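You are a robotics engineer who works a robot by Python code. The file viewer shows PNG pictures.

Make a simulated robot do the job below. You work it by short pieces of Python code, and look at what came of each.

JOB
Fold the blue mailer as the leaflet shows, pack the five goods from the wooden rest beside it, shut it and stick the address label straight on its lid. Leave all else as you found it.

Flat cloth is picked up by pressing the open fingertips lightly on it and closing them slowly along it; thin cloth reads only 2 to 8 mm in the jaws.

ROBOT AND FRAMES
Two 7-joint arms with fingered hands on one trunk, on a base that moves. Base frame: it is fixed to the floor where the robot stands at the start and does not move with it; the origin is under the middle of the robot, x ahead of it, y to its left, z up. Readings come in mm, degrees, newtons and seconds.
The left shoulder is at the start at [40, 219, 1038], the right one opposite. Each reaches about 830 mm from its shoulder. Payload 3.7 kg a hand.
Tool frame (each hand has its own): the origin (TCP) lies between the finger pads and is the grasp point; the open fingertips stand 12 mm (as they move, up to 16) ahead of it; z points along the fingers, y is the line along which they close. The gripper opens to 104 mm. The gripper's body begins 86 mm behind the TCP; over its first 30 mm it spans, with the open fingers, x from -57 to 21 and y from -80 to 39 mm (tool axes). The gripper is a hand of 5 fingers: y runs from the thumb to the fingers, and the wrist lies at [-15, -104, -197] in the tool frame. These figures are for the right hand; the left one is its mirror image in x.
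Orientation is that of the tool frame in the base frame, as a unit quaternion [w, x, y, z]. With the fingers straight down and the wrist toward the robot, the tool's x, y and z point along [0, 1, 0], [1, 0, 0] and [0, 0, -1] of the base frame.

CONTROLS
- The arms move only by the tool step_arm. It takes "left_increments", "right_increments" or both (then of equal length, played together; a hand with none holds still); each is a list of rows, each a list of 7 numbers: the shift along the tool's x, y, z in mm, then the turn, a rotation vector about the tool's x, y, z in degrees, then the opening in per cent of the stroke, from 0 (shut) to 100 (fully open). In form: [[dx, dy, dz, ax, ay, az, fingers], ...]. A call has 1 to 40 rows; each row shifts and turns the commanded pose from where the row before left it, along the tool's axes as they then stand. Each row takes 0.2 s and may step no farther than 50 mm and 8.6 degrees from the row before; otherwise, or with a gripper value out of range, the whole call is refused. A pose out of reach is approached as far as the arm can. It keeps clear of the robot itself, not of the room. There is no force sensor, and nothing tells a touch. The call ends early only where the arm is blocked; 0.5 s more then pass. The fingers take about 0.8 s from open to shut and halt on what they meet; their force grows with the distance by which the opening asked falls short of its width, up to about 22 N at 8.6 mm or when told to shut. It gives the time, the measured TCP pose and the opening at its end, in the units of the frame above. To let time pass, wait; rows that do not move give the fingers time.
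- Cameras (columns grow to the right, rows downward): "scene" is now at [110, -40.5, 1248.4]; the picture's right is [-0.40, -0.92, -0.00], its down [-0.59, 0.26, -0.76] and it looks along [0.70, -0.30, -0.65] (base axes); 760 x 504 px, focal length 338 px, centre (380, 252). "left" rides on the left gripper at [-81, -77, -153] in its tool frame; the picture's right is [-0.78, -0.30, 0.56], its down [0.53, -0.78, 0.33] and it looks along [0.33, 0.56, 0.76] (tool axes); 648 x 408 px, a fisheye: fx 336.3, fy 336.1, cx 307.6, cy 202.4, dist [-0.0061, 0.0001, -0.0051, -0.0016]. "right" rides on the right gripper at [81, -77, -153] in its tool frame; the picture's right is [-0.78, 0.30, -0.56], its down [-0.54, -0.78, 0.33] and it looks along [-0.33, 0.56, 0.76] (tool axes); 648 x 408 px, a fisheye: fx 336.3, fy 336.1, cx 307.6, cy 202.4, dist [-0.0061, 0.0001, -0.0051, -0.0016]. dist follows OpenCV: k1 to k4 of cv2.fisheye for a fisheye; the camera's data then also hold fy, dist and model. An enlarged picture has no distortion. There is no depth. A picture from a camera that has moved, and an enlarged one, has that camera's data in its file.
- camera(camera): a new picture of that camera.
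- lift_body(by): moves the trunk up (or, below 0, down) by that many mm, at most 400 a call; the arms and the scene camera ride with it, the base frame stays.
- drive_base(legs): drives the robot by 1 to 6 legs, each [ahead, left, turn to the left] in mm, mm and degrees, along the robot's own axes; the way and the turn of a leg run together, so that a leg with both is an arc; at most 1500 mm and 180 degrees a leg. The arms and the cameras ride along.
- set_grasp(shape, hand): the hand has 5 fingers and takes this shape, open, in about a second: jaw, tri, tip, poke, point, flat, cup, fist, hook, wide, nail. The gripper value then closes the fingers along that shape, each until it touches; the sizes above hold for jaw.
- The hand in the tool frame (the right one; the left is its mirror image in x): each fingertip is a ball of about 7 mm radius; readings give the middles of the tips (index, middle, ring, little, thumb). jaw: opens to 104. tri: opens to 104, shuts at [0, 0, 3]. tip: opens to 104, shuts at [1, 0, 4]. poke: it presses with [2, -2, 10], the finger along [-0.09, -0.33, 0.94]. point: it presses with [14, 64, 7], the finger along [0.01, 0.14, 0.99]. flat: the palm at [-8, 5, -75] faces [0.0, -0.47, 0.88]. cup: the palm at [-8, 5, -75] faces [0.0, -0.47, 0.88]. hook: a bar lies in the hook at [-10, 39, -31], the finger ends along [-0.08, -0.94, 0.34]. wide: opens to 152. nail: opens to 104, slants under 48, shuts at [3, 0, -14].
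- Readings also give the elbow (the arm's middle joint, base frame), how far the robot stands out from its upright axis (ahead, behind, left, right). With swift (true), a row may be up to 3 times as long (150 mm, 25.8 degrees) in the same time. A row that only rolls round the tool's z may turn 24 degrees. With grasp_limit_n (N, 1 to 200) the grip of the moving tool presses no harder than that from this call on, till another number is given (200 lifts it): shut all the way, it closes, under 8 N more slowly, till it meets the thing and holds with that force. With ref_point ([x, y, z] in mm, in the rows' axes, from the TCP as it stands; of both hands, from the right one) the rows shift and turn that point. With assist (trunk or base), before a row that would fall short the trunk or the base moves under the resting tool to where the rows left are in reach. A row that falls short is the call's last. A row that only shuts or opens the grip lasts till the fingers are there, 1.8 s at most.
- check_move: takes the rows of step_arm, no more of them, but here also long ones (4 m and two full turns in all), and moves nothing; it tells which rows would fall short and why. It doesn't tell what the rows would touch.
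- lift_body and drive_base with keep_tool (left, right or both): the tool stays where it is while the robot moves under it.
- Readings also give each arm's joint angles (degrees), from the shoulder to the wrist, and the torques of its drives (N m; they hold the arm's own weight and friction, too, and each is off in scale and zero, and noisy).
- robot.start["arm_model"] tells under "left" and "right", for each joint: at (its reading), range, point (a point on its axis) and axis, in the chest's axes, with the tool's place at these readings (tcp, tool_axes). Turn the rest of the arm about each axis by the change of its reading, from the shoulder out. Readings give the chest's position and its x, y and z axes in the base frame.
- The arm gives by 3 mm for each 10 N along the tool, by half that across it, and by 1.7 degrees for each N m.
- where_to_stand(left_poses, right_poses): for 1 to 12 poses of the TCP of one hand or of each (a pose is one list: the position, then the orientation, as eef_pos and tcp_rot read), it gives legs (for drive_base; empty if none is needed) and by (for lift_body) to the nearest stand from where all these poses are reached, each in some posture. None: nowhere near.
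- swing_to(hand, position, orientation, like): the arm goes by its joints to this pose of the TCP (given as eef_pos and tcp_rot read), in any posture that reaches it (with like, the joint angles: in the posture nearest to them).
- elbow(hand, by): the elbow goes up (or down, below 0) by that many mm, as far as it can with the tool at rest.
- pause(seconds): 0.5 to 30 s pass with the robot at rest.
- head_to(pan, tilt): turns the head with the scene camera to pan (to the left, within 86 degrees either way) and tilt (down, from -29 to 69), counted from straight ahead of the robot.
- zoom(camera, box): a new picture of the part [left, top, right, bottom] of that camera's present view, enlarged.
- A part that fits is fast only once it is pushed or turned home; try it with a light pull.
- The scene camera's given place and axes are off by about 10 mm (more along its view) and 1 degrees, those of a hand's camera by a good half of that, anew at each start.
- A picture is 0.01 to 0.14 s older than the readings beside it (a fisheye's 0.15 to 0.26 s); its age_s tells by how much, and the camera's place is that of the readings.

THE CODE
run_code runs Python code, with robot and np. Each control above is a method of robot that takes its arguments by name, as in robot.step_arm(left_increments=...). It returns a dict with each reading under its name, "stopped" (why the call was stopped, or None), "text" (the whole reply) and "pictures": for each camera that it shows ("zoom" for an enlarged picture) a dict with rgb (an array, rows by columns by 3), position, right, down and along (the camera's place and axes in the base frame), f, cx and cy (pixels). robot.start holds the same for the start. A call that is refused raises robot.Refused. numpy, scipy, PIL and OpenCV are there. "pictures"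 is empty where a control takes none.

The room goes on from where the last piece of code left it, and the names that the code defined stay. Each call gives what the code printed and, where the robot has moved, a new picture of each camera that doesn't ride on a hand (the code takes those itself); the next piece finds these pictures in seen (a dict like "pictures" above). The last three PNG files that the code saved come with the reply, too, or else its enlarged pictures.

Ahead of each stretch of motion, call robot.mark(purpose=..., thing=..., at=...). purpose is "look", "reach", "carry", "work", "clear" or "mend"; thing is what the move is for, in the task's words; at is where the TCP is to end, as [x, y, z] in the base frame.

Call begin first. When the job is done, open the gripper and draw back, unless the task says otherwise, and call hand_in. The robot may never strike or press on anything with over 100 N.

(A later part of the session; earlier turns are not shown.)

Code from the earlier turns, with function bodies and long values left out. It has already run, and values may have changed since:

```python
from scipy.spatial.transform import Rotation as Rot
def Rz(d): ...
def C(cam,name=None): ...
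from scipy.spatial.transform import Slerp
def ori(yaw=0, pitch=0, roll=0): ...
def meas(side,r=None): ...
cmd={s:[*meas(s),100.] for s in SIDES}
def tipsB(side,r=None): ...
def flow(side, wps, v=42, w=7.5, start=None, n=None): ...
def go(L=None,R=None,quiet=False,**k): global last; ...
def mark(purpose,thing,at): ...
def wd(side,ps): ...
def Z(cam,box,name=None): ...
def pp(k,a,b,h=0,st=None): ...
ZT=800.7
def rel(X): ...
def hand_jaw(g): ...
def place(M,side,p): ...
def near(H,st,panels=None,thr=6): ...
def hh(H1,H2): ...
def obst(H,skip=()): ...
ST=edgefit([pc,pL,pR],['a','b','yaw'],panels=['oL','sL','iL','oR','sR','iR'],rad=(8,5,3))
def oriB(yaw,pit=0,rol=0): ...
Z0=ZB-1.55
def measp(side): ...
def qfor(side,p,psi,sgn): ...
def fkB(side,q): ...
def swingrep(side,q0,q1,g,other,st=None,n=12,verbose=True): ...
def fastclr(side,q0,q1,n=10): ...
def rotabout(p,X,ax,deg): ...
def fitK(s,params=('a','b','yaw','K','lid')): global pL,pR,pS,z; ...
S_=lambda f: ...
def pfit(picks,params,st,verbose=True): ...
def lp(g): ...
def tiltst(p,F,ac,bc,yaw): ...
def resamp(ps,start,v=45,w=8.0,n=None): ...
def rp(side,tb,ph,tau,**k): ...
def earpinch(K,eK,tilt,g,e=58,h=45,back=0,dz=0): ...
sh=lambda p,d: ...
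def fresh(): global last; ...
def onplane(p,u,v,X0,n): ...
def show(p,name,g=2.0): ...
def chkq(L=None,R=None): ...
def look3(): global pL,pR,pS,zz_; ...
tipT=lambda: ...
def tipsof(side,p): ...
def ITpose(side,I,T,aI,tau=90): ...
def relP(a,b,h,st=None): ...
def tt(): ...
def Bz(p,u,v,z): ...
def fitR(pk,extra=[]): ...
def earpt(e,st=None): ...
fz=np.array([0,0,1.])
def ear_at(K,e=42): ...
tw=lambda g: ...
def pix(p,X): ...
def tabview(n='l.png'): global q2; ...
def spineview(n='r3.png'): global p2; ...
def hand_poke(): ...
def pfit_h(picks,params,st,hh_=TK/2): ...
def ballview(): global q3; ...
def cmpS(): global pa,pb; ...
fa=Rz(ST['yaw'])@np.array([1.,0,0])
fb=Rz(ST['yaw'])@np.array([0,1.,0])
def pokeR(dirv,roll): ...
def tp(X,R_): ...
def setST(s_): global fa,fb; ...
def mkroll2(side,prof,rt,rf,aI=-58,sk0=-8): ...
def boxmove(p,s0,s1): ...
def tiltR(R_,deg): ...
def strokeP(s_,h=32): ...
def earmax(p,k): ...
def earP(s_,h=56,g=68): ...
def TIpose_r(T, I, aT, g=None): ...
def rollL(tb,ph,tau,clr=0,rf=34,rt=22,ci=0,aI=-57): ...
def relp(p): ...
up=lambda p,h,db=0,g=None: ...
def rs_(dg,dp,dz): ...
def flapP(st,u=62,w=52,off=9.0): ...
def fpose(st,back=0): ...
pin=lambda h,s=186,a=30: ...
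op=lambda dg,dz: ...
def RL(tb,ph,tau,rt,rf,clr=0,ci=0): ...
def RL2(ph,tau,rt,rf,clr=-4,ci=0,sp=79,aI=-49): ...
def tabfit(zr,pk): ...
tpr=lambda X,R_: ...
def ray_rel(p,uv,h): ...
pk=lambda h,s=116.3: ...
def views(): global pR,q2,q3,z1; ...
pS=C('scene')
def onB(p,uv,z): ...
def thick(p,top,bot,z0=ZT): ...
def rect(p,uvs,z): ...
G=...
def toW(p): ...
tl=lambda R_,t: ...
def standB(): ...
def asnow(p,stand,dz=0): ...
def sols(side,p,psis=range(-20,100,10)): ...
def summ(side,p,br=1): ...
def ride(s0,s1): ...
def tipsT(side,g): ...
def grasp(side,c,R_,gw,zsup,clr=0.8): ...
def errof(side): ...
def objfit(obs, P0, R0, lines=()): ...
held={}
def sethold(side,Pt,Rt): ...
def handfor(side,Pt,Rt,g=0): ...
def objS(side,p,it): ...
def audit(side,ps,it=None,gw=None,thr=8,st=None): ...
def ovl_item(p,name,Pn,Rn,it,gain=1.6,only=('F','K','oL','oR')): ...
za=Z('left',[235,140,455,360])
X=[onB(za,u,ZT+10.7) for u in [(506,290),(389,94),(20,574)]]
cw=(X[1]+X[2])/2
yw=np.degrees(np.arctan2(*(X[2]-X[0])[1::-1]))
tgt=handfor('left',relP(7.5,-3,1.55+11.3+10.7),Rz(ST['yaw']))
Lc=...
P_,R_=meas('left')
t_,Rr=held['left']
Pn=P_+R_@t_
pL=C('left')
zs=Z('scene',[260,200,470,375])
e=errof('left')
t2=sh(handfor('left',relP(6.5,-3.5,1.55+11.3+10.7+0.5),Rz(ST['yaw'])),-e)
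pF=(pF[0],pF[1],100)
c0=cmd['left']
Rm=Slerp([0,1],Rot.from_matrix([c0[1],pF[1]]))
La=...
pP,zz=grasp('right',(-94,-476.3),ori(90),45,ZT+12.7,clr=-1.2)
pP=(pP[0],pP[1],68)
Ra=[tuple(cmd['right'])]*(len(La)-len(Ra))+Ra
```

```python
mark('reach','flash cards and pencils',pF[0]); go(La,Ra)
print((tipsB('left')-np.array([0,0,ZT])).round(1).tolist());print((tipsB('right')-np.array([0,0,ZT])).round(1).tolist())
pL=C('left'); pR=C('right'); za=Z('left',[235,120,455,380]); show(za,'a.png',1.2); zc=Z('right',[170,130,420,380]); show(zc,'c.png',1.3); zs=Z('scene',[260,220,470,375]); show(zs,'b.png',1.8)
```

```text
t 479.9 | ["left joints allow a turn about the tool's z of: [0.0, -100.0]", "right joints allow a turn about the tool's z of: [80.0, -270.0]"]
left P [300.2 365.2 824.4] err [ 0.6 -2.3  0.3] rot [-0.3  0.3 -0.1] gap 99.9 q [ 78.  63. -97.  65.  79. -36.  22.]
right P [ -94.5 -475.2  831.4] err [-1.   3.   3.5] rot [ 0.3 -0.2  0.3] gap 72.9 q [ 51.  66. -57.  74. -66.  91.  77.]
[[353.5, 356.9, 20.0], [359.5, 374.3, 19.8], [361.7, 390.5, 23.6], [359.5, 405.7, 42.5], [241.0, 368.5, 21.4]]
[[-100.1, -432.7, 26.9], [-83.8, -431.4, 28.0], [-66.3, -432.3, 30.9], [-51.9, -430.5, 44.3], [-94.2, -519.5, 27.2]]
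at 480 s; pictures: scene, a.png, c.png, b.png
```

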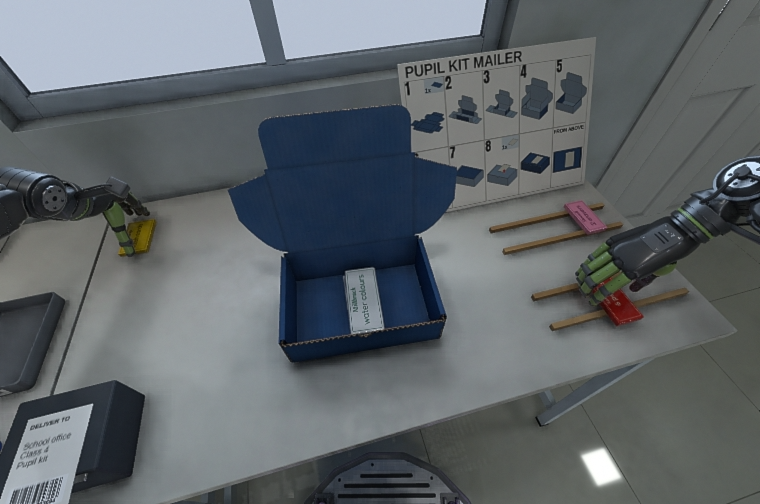

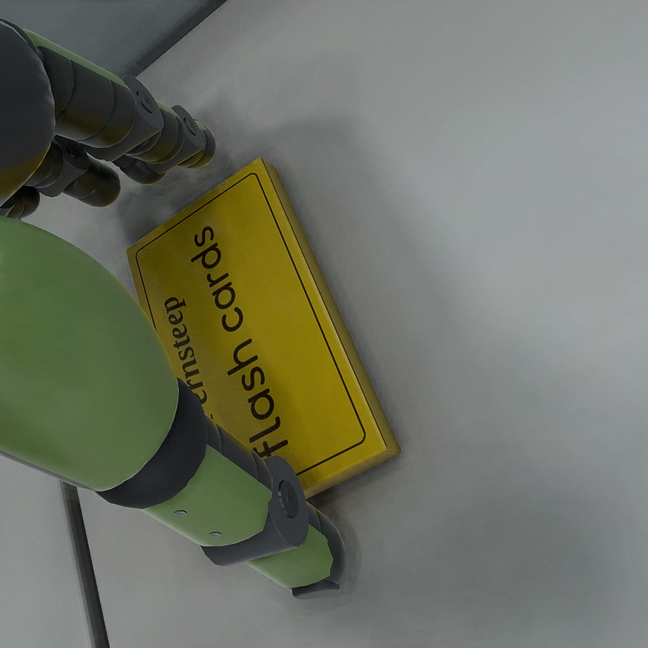

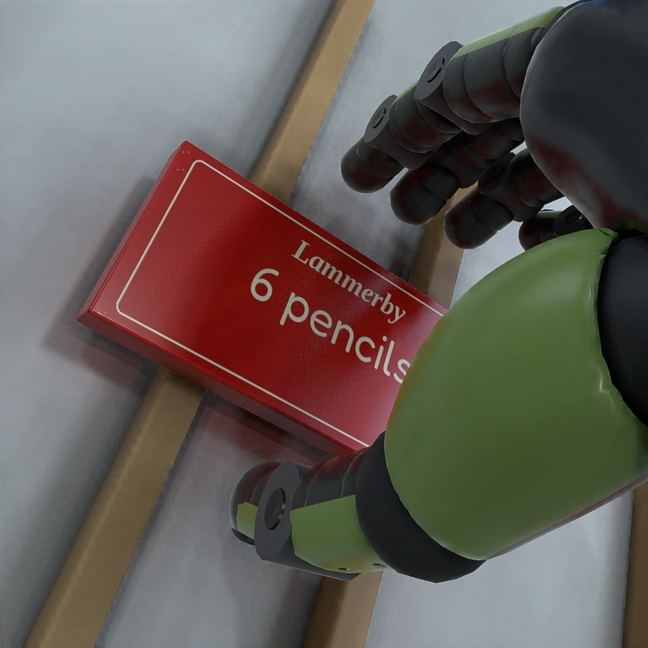

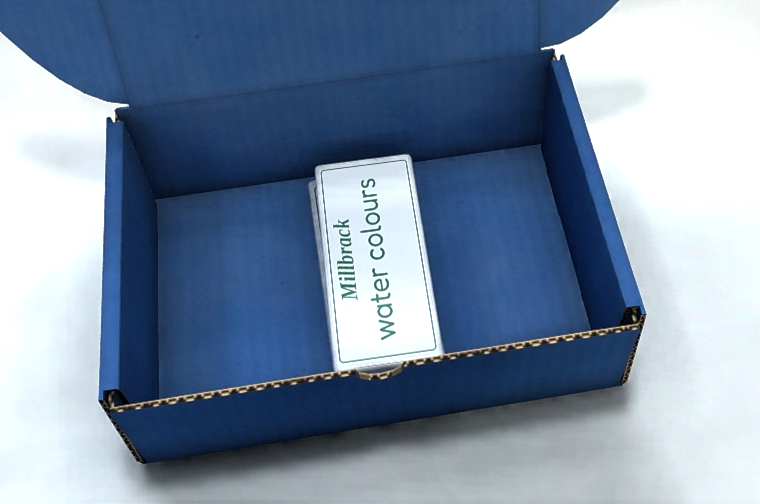

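```python
print([onB(za,u,ZT+9.2).round(1).tolist() for u in [(261,157),(388,449),(127,250)]],[onB(zc,u,ZT+21.7).round(1).tolist() for u in [(186,140),(89,309),(447,310)]])
print([(rel(onB(zs,u,Z0+23.5))-[0,0,Z0]).round(1).tolist() for u in [(320,169),(408,158),(341,365),(437,349)]])
pl=sh(pF,-errof('left')); pr=sh(pP,-errof('right'))
go([sh(pl,fz*3),pl],[sh(pr,fz*3),(pr[0],pr[1],62)],quiet=True)
print((tipsB('left')-np.array([0,0,ZT])).round(1).tolist());print((tipsB('right')-np.array([0,0,ZT])).round(1).tolist())
go([(pl[0],pl[1],0)],[(pr[0],pr[1],0)],grasp_limit_n=10)
print((tipsB('left')-np.array([0,0,ZT])).round(1).tolist());print((tipsB('right')-np.array([0,0,ZT])).round(1).tolist())
pL=C('left'); pR=C('right'); za=Z('left',[235,120,455,380]); show(za,'a.png',1.2); zc=Z('right',[170,130,420,380]); show(zc,'c.png',1.3)
```

```text
[[343.8, 342.0, 809.9], [254.4, 345.6, 809.9], [345.9, 396.3, 809.9]] [[-142.8, -453.2, 822.4], [-143.0, -500.6, 822.4], [-56.3, -453.6, 822.4]]
[[67.5, 17.6, 23.5], [66.4, -33.3, 23.5], [-54.9, 19.0, 23.5], [-54.5, -30.3, 23.5]]
[[351.6, 358.7, 7.8], [357.7, 376.0, 7.6], [359.8, 392.3, 11.3], [357.6, 407.5, 30.2], [239.1, 370.3, 8.8]]
[[-99.6, -438.5, 20.7], [-82.8, -437.6, 21.0], [-65.3, -436.2, 24.6], [-50.7, -434.3, 35.6], [-93.1, -516.3, 20.3]]
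t 483.4 | ["left joints allow a turn about the tool's z of: [0.0, -90.0]", "right joints allow a turn about the tool's z of: [80.0, -260.0]"]
left P [298.6 366.7 812.5] err [-0.3 -3.1  0.8] rot [-0.3  0.3 -0.2] gap 92.5 q [ 76.  63. -97.  64.  79. -34.  22.]
right P [ -93.2 -477.   824.5] err [-0.2  2.3  5.2] rot [ 0.3 -0.2  0.3] gap 41.6 q [ 50.  66. -57.  73. -66.  90.  76.]
[[347.8, 357.6, 6.1], [346.2, 375.9, 7.2], [347.0, 392.5, 11.3], [348.2, 407.4, 26.7], [246.5, 369.2, 8.4]]
[[-99.6, -449.4, 19.5], [-82.0, -450.3, 20.7], [-65.2, -451.4, 24.7], [-50.8, -453.9, 36.3], [-94.1, -507.4, 20.7]]
at 483 s; pictures: scene, a.png, c.png
```

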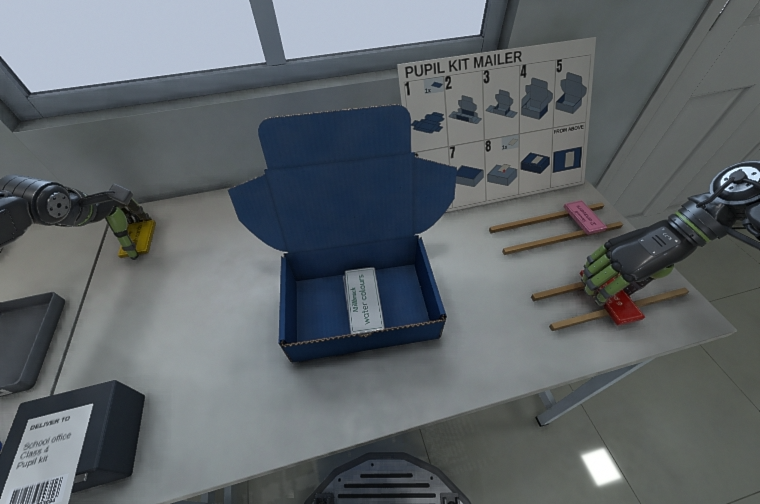

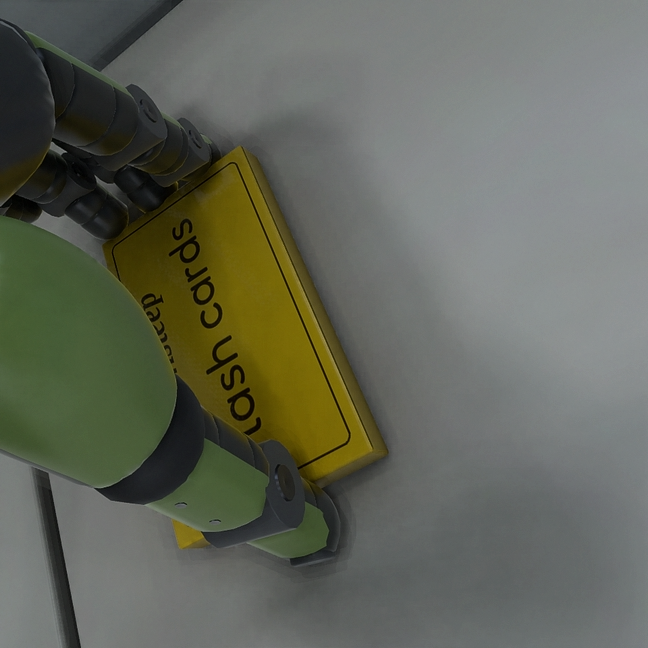

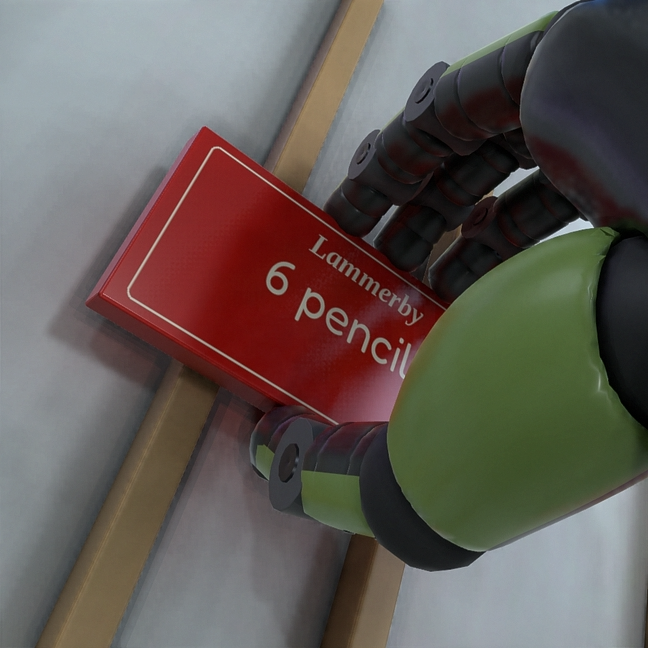

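```python
A=[onB(zc,u,ZT+21.7) for u in [(206,126),(100,293),(448,305)]]; yw=np.degrees(np.arctan2(*(A[2]-A[0])[1::-1])); cp=(A[0]+A[1])/2+Rz(yw)[:,0]*55.3; print(cp,yw); sethold('right',cp,Rz(yw))
A=[onB(za,u,ZT+9.2) for u in [(242,146),(374,450),(104,243)]]; yw=np.degrees(np.arctan2(*(A[0]-A[1])[1::-1])); cf=(A[1]+A[2])/2; print(cf,yw); sethold('left',cf,Rz(yw))
hS=23.5
tgt=handfor('right',relP(6,-6,hS+9),Rz(ST['yaw'])); c0=cmd['right']; Rm=Slerp([0,1],Rot.from_matrix([c0[1],tgt[1]]))
Rc=[sh(c0,fz*10)]+flow('right',[(c0[0]+np.array([3,14,55]),Rm(0.1).as_matrix(),0),(np.array([-45,-300,910.]),Rm(0.5).as_matrix(),0),(np.array([-8,-140,914.]),Rm(0.9).as_matrix(),0),sh(tgt,fz*72-fa*3-fb*6),sh(tgt,fz*12)],v=46,start=sh(c0,fz*10))
audit('right',Rc,G['pencil'],42,thr=14)
c1=cmd['left']; waitL=(np.array([95,275,912.]),c1[1],0)
Lw=[sh(c1,fz*10)]+flow('left',[(c1[0]+np.array([-25,-8,55]),c1[1],0),waitL],v=30,start=sh(c1,fz*10))
print(chkq(Lw,Rc))
```

```text
[ -88.5 -481.6  822.4] -3.869970687950059
[294.1 372.3 809.9] -1.6989598443990386
[ -93. -479.  829.] [] (-8, 'red', 'thumb') [517.]
[ -91. -469.  869.] [] (26, 'red', 'item') [502.]
[ -86. -449.  884.] [] (41, 'red', 'thumb') [489.]
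[ -77. -416.  895.] [] (53, 'red', 'item') [471.]
[ -66. -376.  903.] [] (75, 'rails', 'item') [453.]
[ -54. -334.  908.] [] (81, 'rails', 'item') [437.]
[ -44. -295.  910.] [] (88, 'rails', 'item') [426.]
[ -34. -258.  912.] [] (106, 'rails', 'thumb') [419.]
[ -25. -222.  913.] [] (132, 'rails', 'thumb') [415.]
[ -17. -185.  914.] [] (139, 'leaflet', 'wrist') [413.]
[  -9. -147.  914.] [] (132, 'leaflet', 'wrist') [414.]
[  -3. -104.  913.] [] (126, 'leaflet', 'wrist') [418.]
[  2. -64. 911.] [] (125, 'leaflet', 'wrist') [425.]
[  6. -54. 896.] [] (125, 'leaflet', 'wrist') [430.]
[  7. -52. 849.] [] (123, 'leaflet', 'wrist') [441.]
check 15 : every row is in reach
at 483 s; pictures: scene
```

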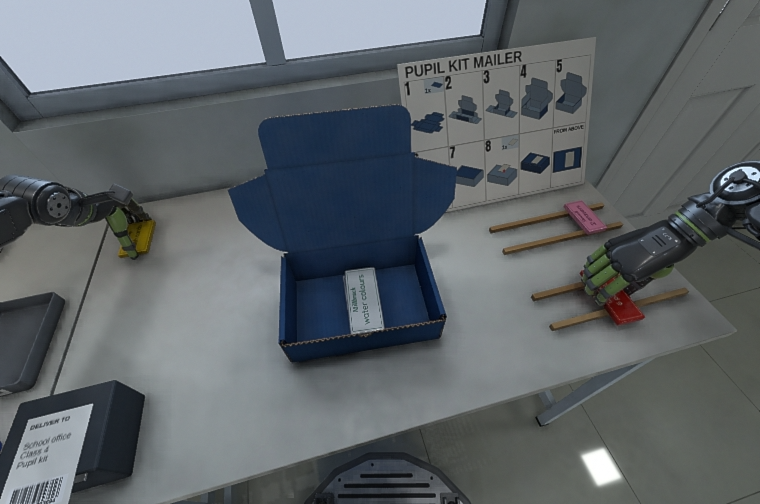

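```python
mark('carry','pencils',tgt[0]); go(Lw,Rc)
P_,R_=meas('right'); t_,Rr=held['right']; Pn=P_+R_@t_; print(rel(Pn)-[0,0,Z0],Rot.from_matrix(R_@Rr).as_euler('ZYX',degrees=True).round(1))
pR=C('right'); zs=Z('scene',[260,200,470,375]); ovl_item(pR,'a.png',Pn,R_@Rr,G['pencil']); ovl_item(zs,'b.png',Pn,R_@Rr,G['pencil'])
P_,R_=meas('left'); t_,Rr=held['left']; pL=C('left'); ovl_item(pL,'c.png',P_+R_@t_,R_@Rr,G['flash'],gain=1.3)
```

```text
t 487.7 | ["left joints allow a turn about the tool's z of: [220.0, -110.0]", "right joints allow a turn about the tool's z of: [20.0, -340.0]"]
left P [ 94.9 272.7 908.8] err [-0.1 -2.3 -3.2] rot [-0.3  0.3 -0.2] gap 91.9 q [ 81.  89. -91. 129.  51. -62.  63.]
right P [  3.7 -51.6 853.8] err [-3.7  0.   4.9] rot [-0.   0.1  0.4] gap 41.5 q [ 61.  23. -71.  96. -93.  69. 141.]
[ 2.3 -6.3 49.4] [-5.2  0.1 -0. ]
at 488 s; pictures: scene, a.png, b.png, c.png
```

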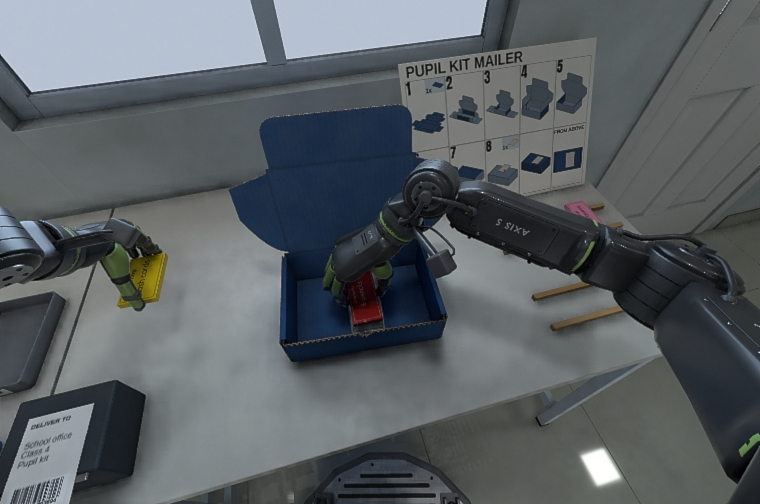

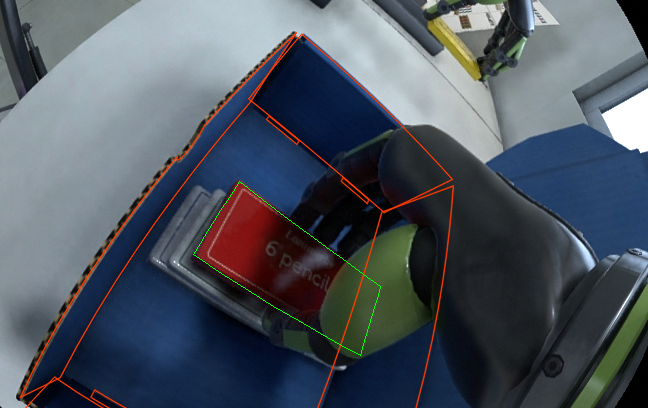

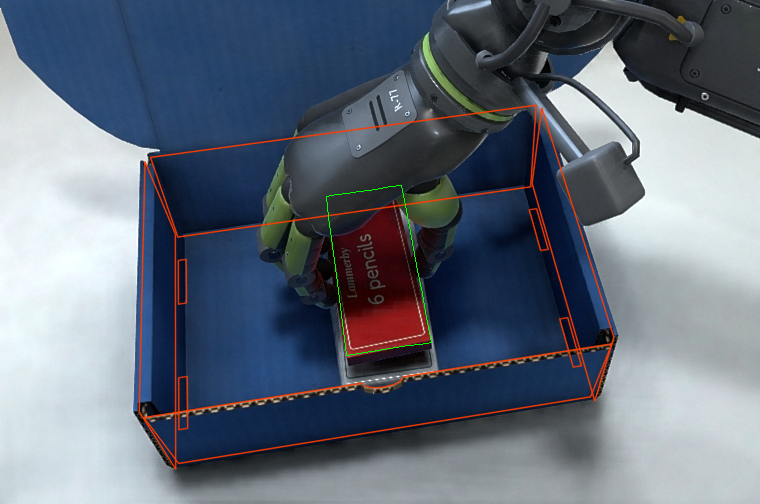

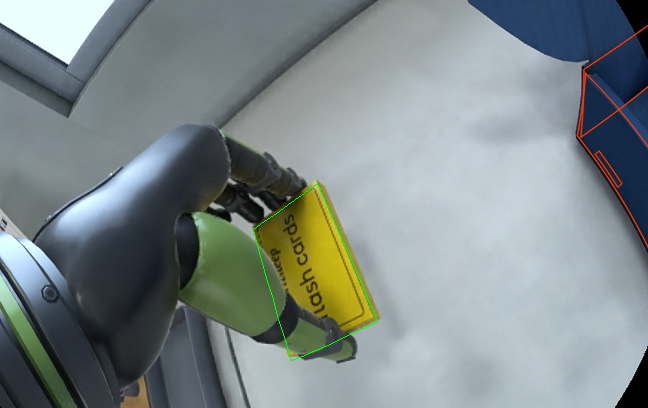

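```python
e=errof('right'); t2=sh(handfor('right',relP(5,-6,hS+9+0.3),Rz(ST['yaw'])),-e)
go(None,[sh(t2,fz*5),t2],quiet=True); print(errof('right').round(1))
mark('clear','pencils',t2[0]+fz*80)
go(None,[(t2[0],t2[1],66)],quiet=True); print(errof('right').round(1))
hS=32.6
pE,zz=grasp('right',(86,-555),ori(0),80,ZT+12.7,clr=-1.5); pE=(pE[0],pE[1],100); print(pE[0],zz)
c0=cmd['right']; Rm=Slerp([0,1],Rot.from_matrix([c0[1],pE[1]]))
Ra=flow('right',[(c0[0]+fz*45,c0[1],66),(c0[0]+fz*80-fb*18,Rm(0.04).as_matrix(),68),(np.array([0,-260,912.]),Rm(0.4).as_matrix(),78),(np.array([50,-470,900.]),Rm(0.82).as_matrix(),92),sh(pE,fz*52+np.array([-6,6,0])),sh(pE,fz*12)],v=47,w=8.2)
audit('right',Ra,thr=16)
tgt=handfor('left',relP(-2,-6,hS+9.2),Rz(ST['yaw'])); c1=cmd['left']; Rm=Slerp([0,1],Rot.from_matrix([c1[1],tgt[1]]))
Lc=flow('left',[(np.array([35,170,912.]),Rm(0.4).as_matrix(),0),(np.array([6,30,912.]),Rm(0.9).as_matrix(),0),sh(tgt,fz*62+fb*6),sh(tgt,fz*12)],v=40)
audit('left',Lc,G['flash'],87,thr=14)
Lc2=[tuple(c1)]*(len(Ra)-len(Lc))+Lc
print([hh(place(hand_jaw(87),'left',l),place(hand_jaw(r[2]),'right',r))[0] for l,r in zip(Lc2,Ra)])
print(chkq(Lc2,Ra))
```

```text
[-3.3  3.   6.4]
[-2.  -0.3  6. ]
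[  86.  -555.   822.5] [5.5 5.5 9.1 5.5]
[ 10. -52. 874.] [] (121, 'leaflet', 'wrist') [438.]
[  8. -69. 912.] [] (124, 'leaflet', 'wrist') [422.]
[  6. -99. 912.] [] (136, 'leaflet', 'wrist') [407.]
[   4. -140.  912.] [] (140, 'leaflet', 'palm') [394.]
[   2. -187.  912.] [] (124, 'leaflet', 'little') [386.]
[   0. -233.  912.] [] (114, 'leaflet', 'little') [385.]
[   0. -276.  912.] [] (94, 'rails', 'thumb') [388.]
[   6. -317.  911.] [] (84, 'rails', 'thumb') [398.]
[  15. -358.  909.] [] (82, 'rails', 'thumb') [415.]
[  27. -399.  907.] [] (72, 'red', 'thumb') [435.]
[  40. -439.  903.] [] (61, 'red', 'thumb') [458.]
[  52. -477.  899.] [] (59, 'red', 'thumb') [480.]
[  67. -521.  890.] [] (49, 'leaflet', 'ring') [509.]
[  80. -549.  875.] [] (38, 'leaflet', 'ring') [529.]
[  86. -555.  834.] [] (7, 'rails', 'thumb') [545.]
[ 71. 242. 912.] [] (81, 'disp', 'item') [269.]
[ 50. 207. 912.] [] (85, 'disp', 'item') [246.]
[ 35. 171. 912.] [] (108, 'disp', 'item') [233.]
[ 24. 133. 912.] [] (140, 'disp', 'item') [229.]
[ 14.  94. 912.] [] (176, 'disp', 'item') [233.]
[  7.  54. 912.] [] (215, 'disp', 'item') [248.]
[  6.  12. 912.] [] (236, 'leaflet', 'index') [272.]
[  8. -36. 911.] [] (195, 'leaflet', 'index') [308.]
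[  9. -57. 905.] [] (178, 'leaflet', 'index') [325.]
[  8. -61. 859.] [] (175, 'leaflet', 'index') [338.]
[208, 205, 232, 269, 313, 331, 345, 347, 334, 319, 306, 291, 277, 277, 280]
check 15 : every row is in reach
at 490 s; pictures: scene
```

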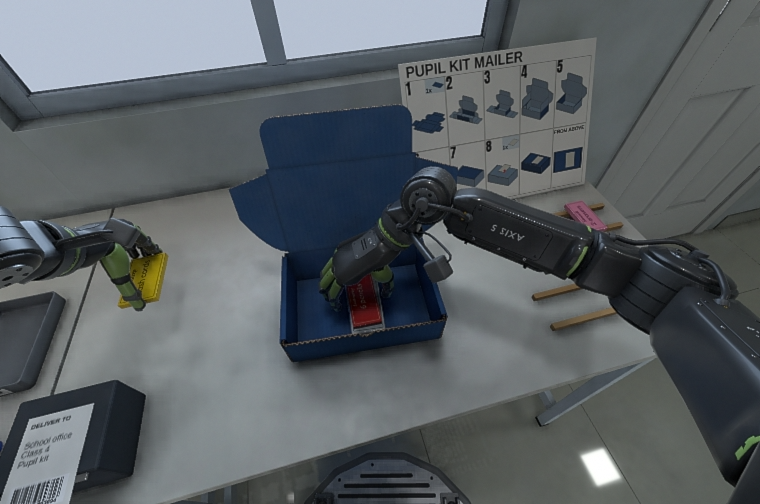

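```python
pit=lambda R_,d: Rot.from_rotvec(np.array([0,np.radians(d),0])).as_matrix()@R_
Lc=flow('left',[(np.array([38,170,912.]),pit(Rm(0.4).as_matrix(),8),0),(np.array([6,30,912.]),pit(Rm(0.9).as_matrix(),5),0),sh(tgt,fz*62+fb*6),sh(tgt,fz*12)],v=40)
bad=[near(place(hand_jaw(87),'left',p),ST,thr=12) for p in Lc]; print([b[:1] for b in bad if b],wd('left',Lc))
Lc2=[tuple(c1)]*(len(Ra)-len(Lc))+Lc; ck=chkq(Lc2,Ra); print(ck)
if 'every' in ck and not any(b and b[0][0]<7 for b in bad):
    mark('carry','flash cards',tgt[0]); go(Lc2,Ra)
    P_,R_=meas('left'); t_,Rr=held['left']; Pn=P_+R_@t_; print(rel(Pn)-[0,0,Z0],Rot.from_matrix(R_@Rr).as_euler('ZYX',degrees=True).round(1))
    pL=C('left'); zs=Z('scene',[260,200,470,375]); ovl_item(pL,'a.png',Pn,R_@Rr,G['flash']); ovl_item(zs,'b.png',Pn,R_@Rr,G['flash'])
    pR=C('right'); zc=Z('right',[190,130,420,400]); show(zc,'c.png',1.3); print((tipsB('right')-np.array([0,0,ZT])).round(1).tolist())
```

```text
[] [279. 265. 261. 253. 253. 263. 282. 311. 325. 338.]
check 15 : every row is in reach
t 493.8 | ["left joints allow a turn about the tool's z of: [80.0, -70.0]", "right joints allow a turn about the tool's z of: [0.0, -40.0]"]
left P [  5.5 -64.8 861.5] err [-2.7 -3.3  2.9] rot [-0.2 -0.  -0.4] gap 91.8 q [  82.   21. -101.  122.   41.  -96.  111.]
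right P [  85.8 -551.6  837.7] err [-0.2  3.4  3.2] rot [ 0.1 -0.2  0.1] gap 103.9 q [  58.   56.  -57.   64. -100.   50.  166.]
[-4.3 -9.5 56.6] [-6.  -0.  -0.2]
[[144.7, -545.3, 35.1], [145.1, -562.3, 33.7], [145.9, -579.0, 38.0], [138.5, -593.4, 55.8], [25.6, -552.4, 33.9]]
at 494 s; pictures: scene, a.png, b.png, c.png
```

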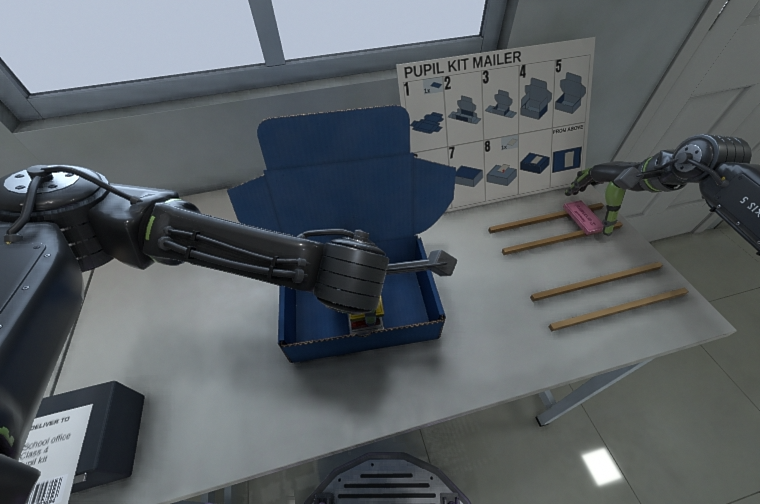

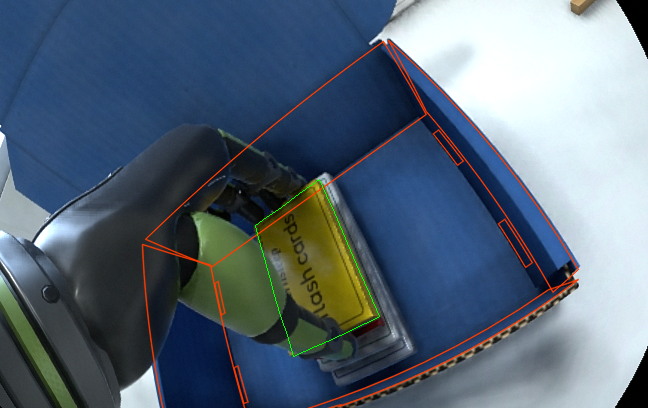

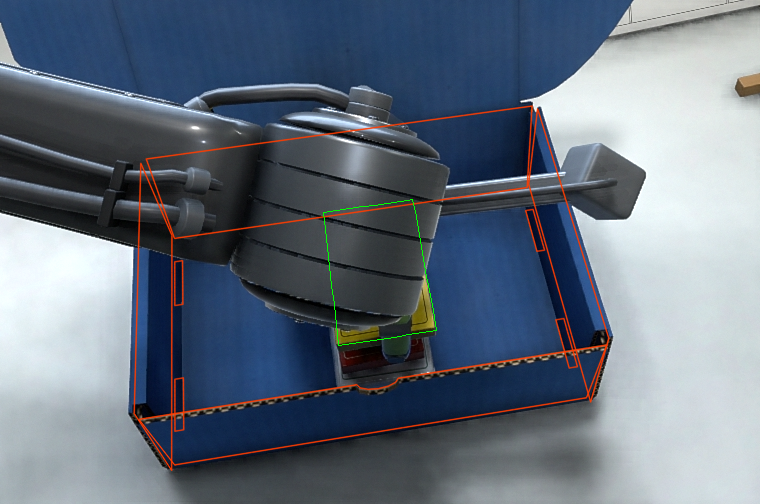

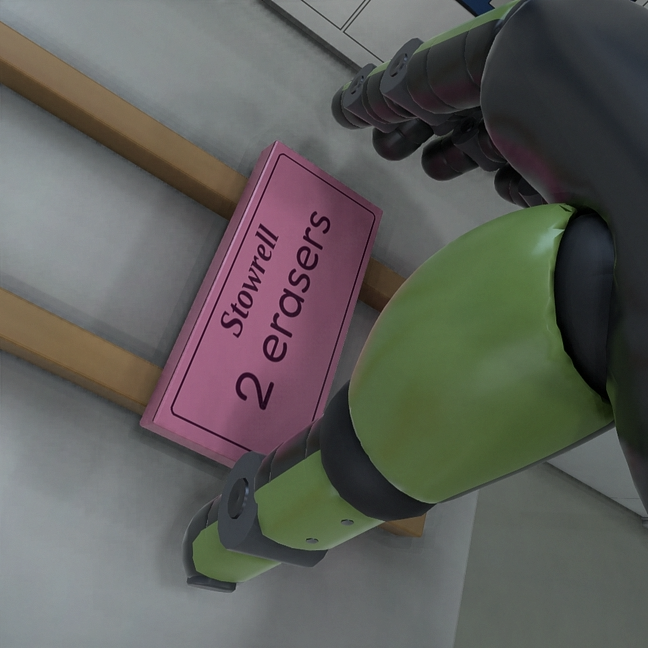

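```python
A=[onB(zc,u,ZT+21.7) for u in [(277,142),(382,211),(151,423)]]; print(np.round(A,1)); ce=(A[1]+A[2])/2; print(ce)
pE,zz=grasp('right',(ce[0],ce[1]-2),ori(0),80,ZT+12.7,clr=-1.8); pr=sh((pE[0],pE[1],100),-errof('right'))
e=errof('left'); t2=sh(handfor('left',relP(0,-6,hS+9.2+1.0),Rz(ST['yaw'])),-e)
go([sh(t2,fz*5),t2],[sh(pr,fz*4),(pr[0],pr[1],95)],quiet=True); print(errof('left').round(1),errof('right').round(1))
print((np.array([rel(x) for x in tipsB('left')])-[0,0,Z0]).round(1).tolist()); print((tipsB('right')-np.array([0,0,ZT])).round(1).tolist())
mark('clear','flash cards',t2[0]+fz*70)
go([(t2[0],t2[1],100)],[(pr[0],pr[1],0)])
print((tipsB('right')-np.array([0,0,ZT])).round(1).tolist())
pR=C('right'); zc=Z('right',[190,130,420,400]); show(zc,'c.png',1.3); pL=C('left'); show(pL,'a.png',1.6)
```

```text
[[ 126.3 -531.8  822.4]
 [ 126.6 -572.8  822.4]
 [  41.9 -530.9  822.4]]
[  84.3 -551.8  822.4]
[-2.  -1.5  4.3] [-0.4  1.2  3.4]
[[54.1, -15.8, 41.9], [52.9, -0.6, 43.3], [52.2, 16.3, 47.2], [52.6, 32.5, 60.8], [-47.0, -8.4, 43.3]]
[[139.8, -550.7, 19.2], [141.5, -567.5, 18.0], [140.7, -582.9, 21.8], [135.9, -598.9, 37.9], [27.0, -556.3, 18.4]]
t 496.8 | ["left joints allow a turn about the tool's z of: [80.0, -70.0]", "right joints allow a turn about the tool's z of: [0.0, -40.0]"]
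left P [ 10.8 -61.2 846.9] err [-2.  -2.8  2.1] rot [-0.1  0.2 -0.3] gap 96.6 q [  80.   22. -102.  121.   39.  -94.  110.]
right P [  84.4 -555.9  822.1] err [-0.1  1.3  3.2] rot [ 0.3 -0.2  0.1] gap 81.9 q [ 56.  55. -57.  62. -99.  48. 165.]
[[132.4, -549.4, 18.0], [131.9, -566.9, 17.8], [127.3, -583.2, 22.3], [128.9, -599.1, 35.1], [37.2, -556.2, 18.4]]
at 497 s; pictures: scene, c.png, a.png
```

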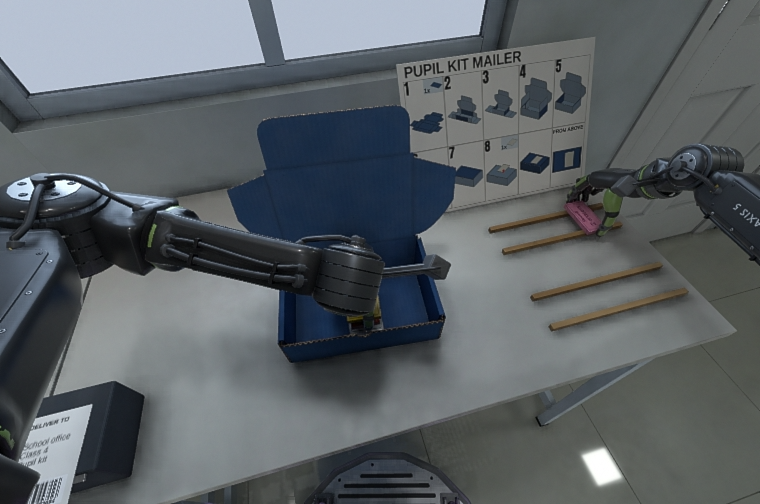

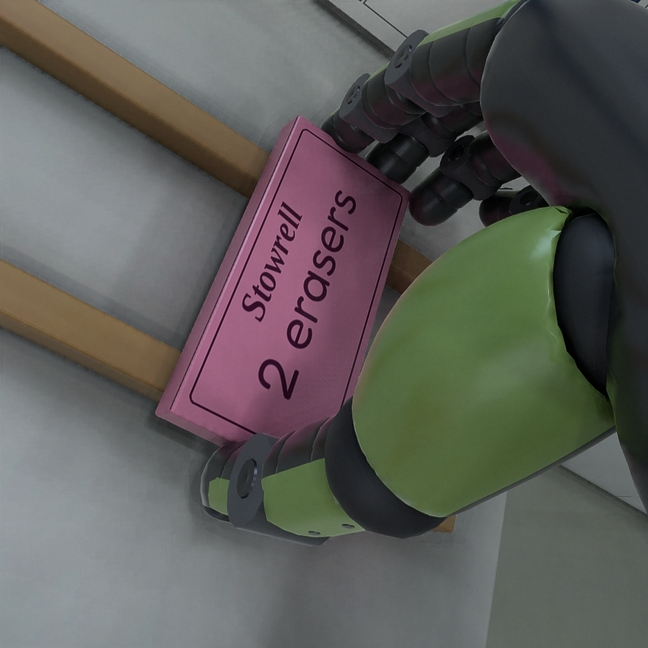

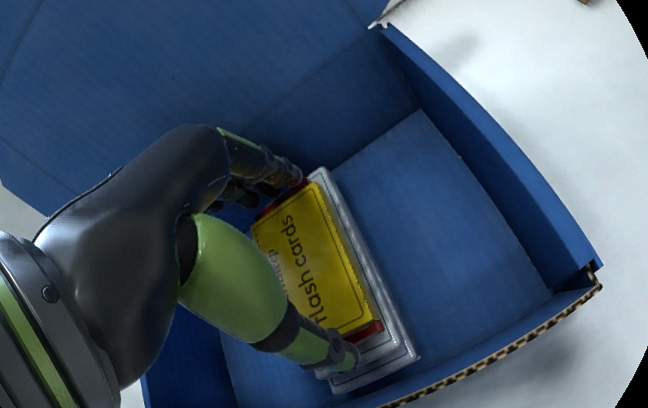

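```python
A=[onB(zc,u,ZT+21.7) for u in [(301,116),(409,195),(168,411)]]; yw=np.degrees(np.arctan2(*(A[0]-A[2])[1::-1])); ce=(A[1]+A[2])/2; print(ce,yw); sethold('right',ce,Rz(yw))
print({k:round(float(ST[k]),1) for k in ('a','b','yaw','K','F','lid','tuck','dL','dR')})
def lidax(st):
    o=pp('lid',156.3,0,0,st); U=pp('lid',157.3,0,0,st)-o; N=pp('lid',156.3,0,1,st)-o; return o,U,N
def tipI(side,g): return np.array([-6 if side=='left' else 6,7.5+0.515*g,3.6])
def flappose(side,st,gam,t=22,g=100,u=92,w=45,off=8.6):
    sg=1 if side=='left' else -1; k='dL' if side=='left' else 'dR'
    o,U,N=lidax(dict(st,lid=-8)); S=sg*(Rz(st['yaw'])@np.array([0,1.,0]))
    z=-S*np.cos(np.radians(t))-U*np.sin(np.radians(t)); y=-N; R_=np.column_stack([np.cross(y,z),y,z])
    R_=Rot.from_rotvec(U*np.radians(sg*gam)).as_matrix()@R_
    X=pp(k,156.3+u,sg*(111.8+w),-off,st); return (X-R_@tipI(side,g),R_,g)
SW=[(-11,-10,-8,100),(10,-3,-6,100),(35,0,-2,100),(60,-2,4,95),(85,-7,14,80),(108,-12,24,60),(130,-16,34,45)]
anR=(relP(2,-14,51+11),oriB(90,6),0); HaR=place(hand_jaw(0),'right',anR)
PLs=[]
for d,l,gam,g in SW:
    s=dict(ST,dL=d,lid=l); p=flappose('left',s,gam,g=g); PLs.append(p); H=place(hand_jaw(g),'left',p)
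    print(d,relp(p),near(H,s,thr=5)[:4],hh(H,HaR),obst(H),near(HaR,s,panels=['dL','lid'],thr=25)[:1])
def tuckpose(st,pitch,yaw=0,d=49,b=-10,g=0,pinch=True):
    R_=oriB(yaw,pitch,0)
    if pinch: return (pp('tuck',310.5+d,b,0,st)-R_@np.array([0,0,3.4]),R_,g)
    return (pp('tuck',310.5+d,b,-8.6,st)-R_@np.array([-2.5,7.5+0.515*g,3.8]),R_,g)
def lst(phi,psi,K=90): return dict(ST,K=K,lid=180-phi-K,tuck=psi,dL=85,dR=85)
PT=[tuckpose(lst(103,0,85),-3),tuckpose(lst(75,4),22),tuckpose(lst(50,10),48),tuckpose(lst(45,55),76),tuckpose(lst(36,90),66,g=30,pinch=False),tuckpose(lst(22,103),55,g=30,pinch=False)]
PRs=[flappose('right',dict(ST,dR=max(d,0),lid=l),gam,g=g) for d,l,gam,g in SW]
print([relp(p) for p in PT])
for stand in [(-530,-30,-5.6)]:
    for nm,sd,ps in (('Lflap','left',PLs[::3]),('Lanch','left',[(relP(-5,-6,62),oriB(-30,8),0)]),('Lstop','left',[(relP(100,20,64),oriB(-80,15),0)]),('Ranch','right',[anR]),('Rflap','right',PRs[::3]),('Rtuck','right',PT)):
        for p in ps:
            q=asnow(p,stand); print(nm,wd(sd,[q]),summ(sd,q),'|',summ(sd,q,-1))
```

```text
[  84.6 -553.3  822.4] -1.274418401323131
{'a': 6.7, 'b': -49.8, 'yaw': -5.6, 'K': 84.6, 'F': 85.6, 'lid': -8.0, 'tuck': 0.0, 'dL': -11.0, 'dR': 0.0}
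-11 ([70.0, 168.0, 170.0], 100) [(-6.5, 'dL', 'index', [260, 180], 'out'), (-5.0, 'dL', 'middle', [240, 180], 'out'), (-0.9, 'dL', 'ring', [224, 180], 'out')] (156, 'thumb', 'middle') (119, 'table', 'little') []
10 ([43.0, 169.0, 177.0], 100) [(-0.4, 'dL', 'index', [248, 157], 'out'), (-0.1, 'dL', 'middle', [232, 163], 'out'), (2.3, 'dL', 'ring', [218, 172], 'out')] (151, 'index', 'palm') (126, 'table', 'little') []
35 ([18.0, 161.0, 180.0], 100) [(-0.4, 'dL', 'index', [248, 157], 'out'), (1.5, 'dL', 'middle', [233, 163], 'out')] (141, 'index', 'palm') (129, 'table', 'little') []
60 ([8.0, 143.0, 181.0], 95) [(-0.4, 'dL', 'index', [248, 157], 'out'), (3.8, 'dL', 'middle', [233, 162], 'out')] (127, 'index', 'palm') (132, 'table', 'little') []
85 ([15.0, 118.0, 183.0], 80) [(-0.4, 'dL', 'index', [248, 157], 'out')] (96, 'thumb', 'index') (137, 'table', 'little') []
108 ([33.0, 96.0, 183.0], 60) [(-0.4, 'dL', 'index', [248, 157], 'out')] (68, 'thumb', 'middle') (139, 'table', 'little') []
130 ([54.0, 77.0, 180.0], 45) [(-0.4, 'dL', 'index', [248, 157], 'out'), (4.3, 'dL', 'middle', [232, 154], 'out')] (48, 'thumb', 'palm') (139, 'table', 'little') []
[([132.0, -10.0, 278.0], 0), ([22.0, -10.0, 276.0], 0), ([-60.0, -10.0, 229.0], 0), ([-81.0, -10.0, 178.0], 0), ([-94.0, -7.0, 114.0], 30), ([-96.0, -7.0, 71.0], 30)]
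Lflap [543.] psi -20..80 e.g. 30 [47, 30, -13, 62, -89, 77, -156] | psi -20..90 e.g. 30 [47, 30, -13, 62, 91, -77, 24]
Lflap [430.] psi -20..90 e.g. 30 [28, 32, -4, 98, -105, 72, -129] | psi -20..90 e.g. 30 [28, 32, -4, 98, 75, -72, 51]
Lflap [379.] psi 20..90 e.g. 30 [32, 23, -21, 111, -155, 71, -86] | psi -20..90 e.g. 30 [32, 23, -21, 111, 25, -71, 94]
Lanch [411.] psi 30..90 e.g. 60 [53, 28, -62, 103, -145, 66, -145] | psi -10..90 e.g. 30 [35, 13, -35, 103, 24, -78, 13]
Lstop [593.] psi -20..90 e.g. 30 [63, 7, -30, 36, -101, 77, 107] | psi -20..90 e.g. 30 [63, 7, -30, 36, 79, -77, -73]
Ranch [531.] psi -20..90 e.g. 30 [52, 5, -34, 67, -113, 85, 125] | psi -20..90 e.g. 30 [52, 5, -34, 67, 67, -85, -55]
Rflap [516.] psi -20..90 e.g. 30 [44, 26, -15, 73, -94, 72, -147] | psi -20..90 e.g. 30 [44, 26, -15, 73, 86, -72, 33]
Rflap [413.] psi -20..90 e.g. 30 [30, 27, -11, 103, -113, 68, -120] | psi -20..90 e.g. 30 [30, 27, -11, 103, 67, -68, 60]
Rflap [386.] psi 50..90 e.g. 50 [46, 29, -47, 109, -159, 68, -61] | psi -10..90 e.g. 30 [36, 16, -30, 109, 16, -73, 102]
Rtuck [591.] psi 40..90 e.g. 50 [91, -10, -48, 37, -146, 87, -145] | psi 20..90 e.g. 30 [87, -14, -30, 37, 16, -90, 29]
Rtuck [418.] psi 10..90 e.g. 90 [97, 15, -84, 101, -141, 91, -96] | psi 10..90 e.g. 90 [97, 15, -84, 101, 39, -91, 84]
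Rtuck [320.] psi 0..60 e.g. 30 [34, 2, -59, 125, 139, 91, -134] | psi 0..80 e.g. 30 [34, 2, -59, 125, -41, -91, 46]
Rtuck [373.] psi -20..80 e.g. 30 [21, 12, -70, 112, 95, 71, -101] | psi -20..80 e.g. 30 [21, 12, -70, 112, -85, -71, 79]
Rtuck [382.] psi -20..70 e.g. 30 [19, 13, -74, 110, 102, 76, -100] | psi -20..70 e.g. 30 [19, 13, -74, 110, -78, -76, 80]
Rtuck [381.] psi -20..70 e.g. 30 [19, 13, -74, 110, 113, 79, -102] | psi -20..70 e.g. 30 [19, 13, -74, 110, -67, -79, 78]
at 497 s; pictures: none, as the robot has not moved
```

```python
hS=41.8
tgt=handfor('right',relP(3,-6,hS+9),Rz(ST['yaw']+90)); c0=cmd['right']; Rm=Slerp([0,1],Rot.from_matrix([c0[1],tgt[1]]))
Rc=[sh(c0,fz*10)]+flow('right',[(c0[0]+np.array([-8,14,55]),Rm(0.04).as_matrix(),0),(np.array([20,-350,908.]),Rm(0.48).as_matrix(),0),(np.array([2,-170,914.]),Rm(0.88).as_matrix(),0),sh(tgt,fz*56-fa*2-fb*8),sh(tgt,fz*10)],v=46,w=8.2,start=sh(c0,fz*10))
audit('right',Rc,G['eraser'],78,thr=14)
c1=cmd['left']
Lw=flow('left',[(c1[0]+fz*42,c1[1],100),(c1[0]+fz*66+fb*25,pit(c1[1],3),90),(np.array([36,165,912.]),pit(Rz(-22)@c1[1],6),40)],v=40)
audit('left',Lw,thr=10)
n=len(Rc); print([hh(place(hand_jaw(l[2]),'left',l),place(hand_jaw(78),'right',r))[0] for l,r in zip(Lw+[Lw[-1]]*n,Rc)])
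print(chkq(Lw,Rc))
```

```text
[  84. -557.  829.] [] (2, 'rails', 'thumb') [543.]
[  78. -546.  870.] [] (43, 'rails', 'thumb') [527.]
[  69. -525.  883.] [] (51, 'leaflet', 'ring') [514.]
[  57. -493.  893.] [] (57, 'red', 'thumb') [494.]
[  44. -452.  899.] [] (59, 'red', 'thumb') [470.]
[  32. -409.  904.] [] (67, 'red', 'thumb') [447.]
[  23. -367.  907.] [] (80, 'rails', 'thumb') [427.]
[  17. -329.  909.] [] (82, 'rails', 'thumb') [416.]
[  12. -292.  911.] [] (87, 'rails', 'thumb') [407.]
[   7. -254.  912.] [(11.9, 'dR', 'little', [216, -174], 'in')] (103, 'rails', 'thumb') [401.]
[   4. -217.  914.] [] (116, 'leaflet', 'little') [399.]
[   2. -178.  914.] [] (129, 'leaflet', 'palm') [402.]
[   3. -134.  914.] [] (137, 'leaflet', 'wrist') [406.]
[  6. -87. 912.] [] (128, 'leaflet', 'wrist') [415.]
[  9. -63. 907.] [] (122, 'leaflet', 'wrist') [426.]
[ 12. -57. 863.] [] (122, 'leaflet', 'wrist') [436.]
[ 13. -58. 885.] [] (172, 'leaflet', 'index') [328.]
[ 16. -32. 911.] [] (193, 'leaflet', 'index') [312.]
[ 19.   1. 911.] [] (218, 'leaflet', 'index') [291.]
[ 23.  37. 912.] [] (246, 'leaflet', 'index') [274.]
[ 27.  76. 912.] [] (213, 'disp', 'thumb') [263.]
[ 31. 119. 912.] [] (174, 'disp', 'thumb') [261.]
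[ 36. 165. 912.] [] (135, 'disp', 'thumb') [270.]
[288, 302, 329, 351, 372, 394, 423, 401, 369, 331, 293, 255, 211, 163, 138, 136]
check 16 : every row is in reach
at 499 s; pictures: scene
```

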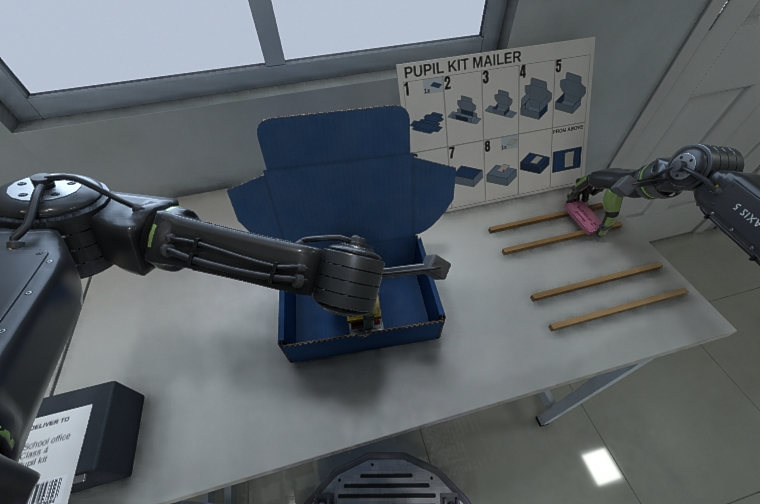

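```python
mark('carry','erasers',tgt[0]); go(Lw,Rc)
P_,R_=meas('right'); t_,Rr=held['right']; Pn=P_+R_@t_; print(rel(Pn)-[0,0,Z0],Rot.from_matrix(R_@Rr).as_euler('ZYX',degrees=True).round(1))
pR=C('right'); zs=Z('scene',[260,200,470,375]); ovl_item(pR,'a.png',Pn,R_@Rr,G['eraser']); ovl_item(zs,'b.png',Pn,R_@Rr,G['eraser']); pL=C('left'); show(pL,'c.png',1.6)
```

```text
t 503.8 | ["left joints allow a turn about the tool's z of: [220.0, -110.0]", "right joints allow a turn about the tool's z of: [20.0, -330.0]"]
left P [ 32.1 163.6 912.1] err [-3.9 -1.4  0.1] rot [-0.4 -0.2 -0.5] gap 42.4 q [ 87.  80. -95. 136.  62. -60.  50.]
right P [ 11.  -55.3 869.2] err [-0.6  1.2  6.5] rot [ 0.3 -0.1 -0.1] gap 0.0 q [ 62.  24. -69.  97. -93.  69. 144.]
[ 2.3 -4.8 67.2] [84.3 -0.3 -0.1]
at 504 s; pictures: scene, a.png, b.png, c.png
```

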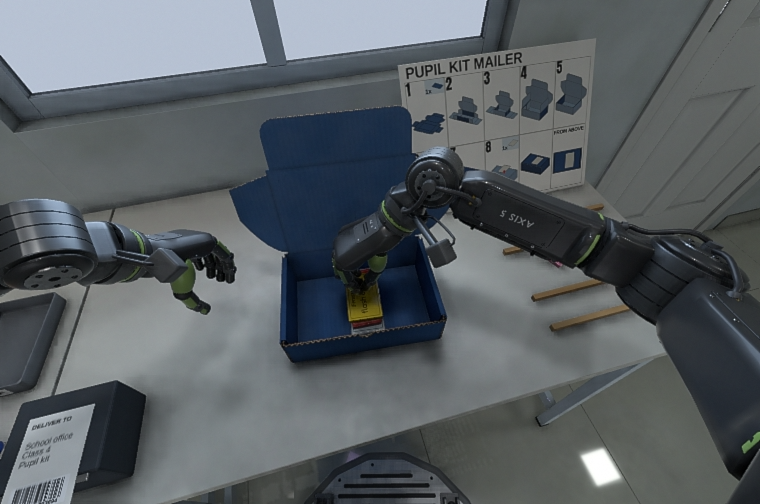

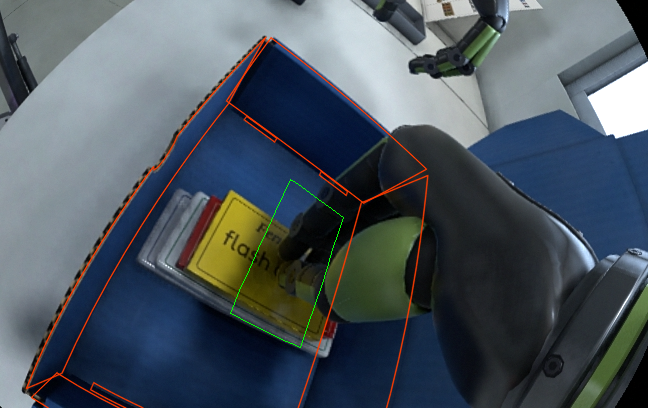

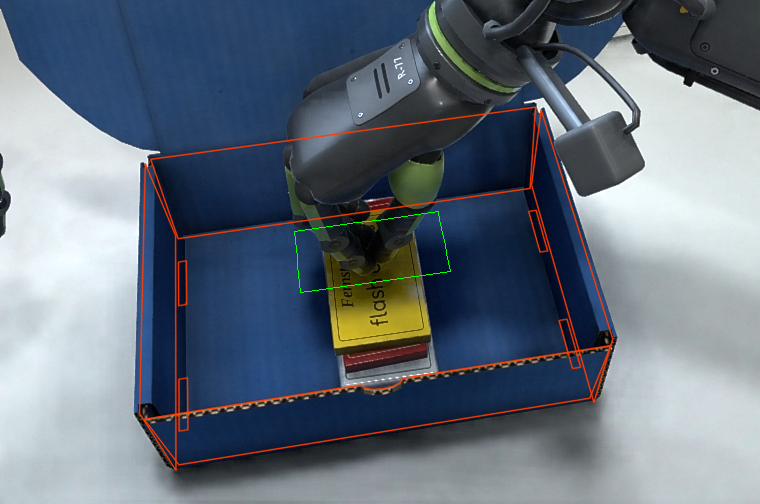

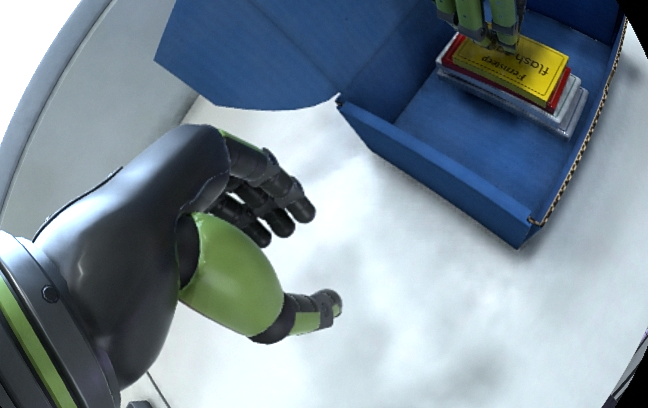

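```python
zq=Z('scene',[490,195,660,335]); show(zq,'a.png',1.6)
print(onB(pS if False else C('scene'),(560,264),ZT+8))
```

```text
[  -3.7 -442.7  808.7]
at 504 s; pictures: a.png
```

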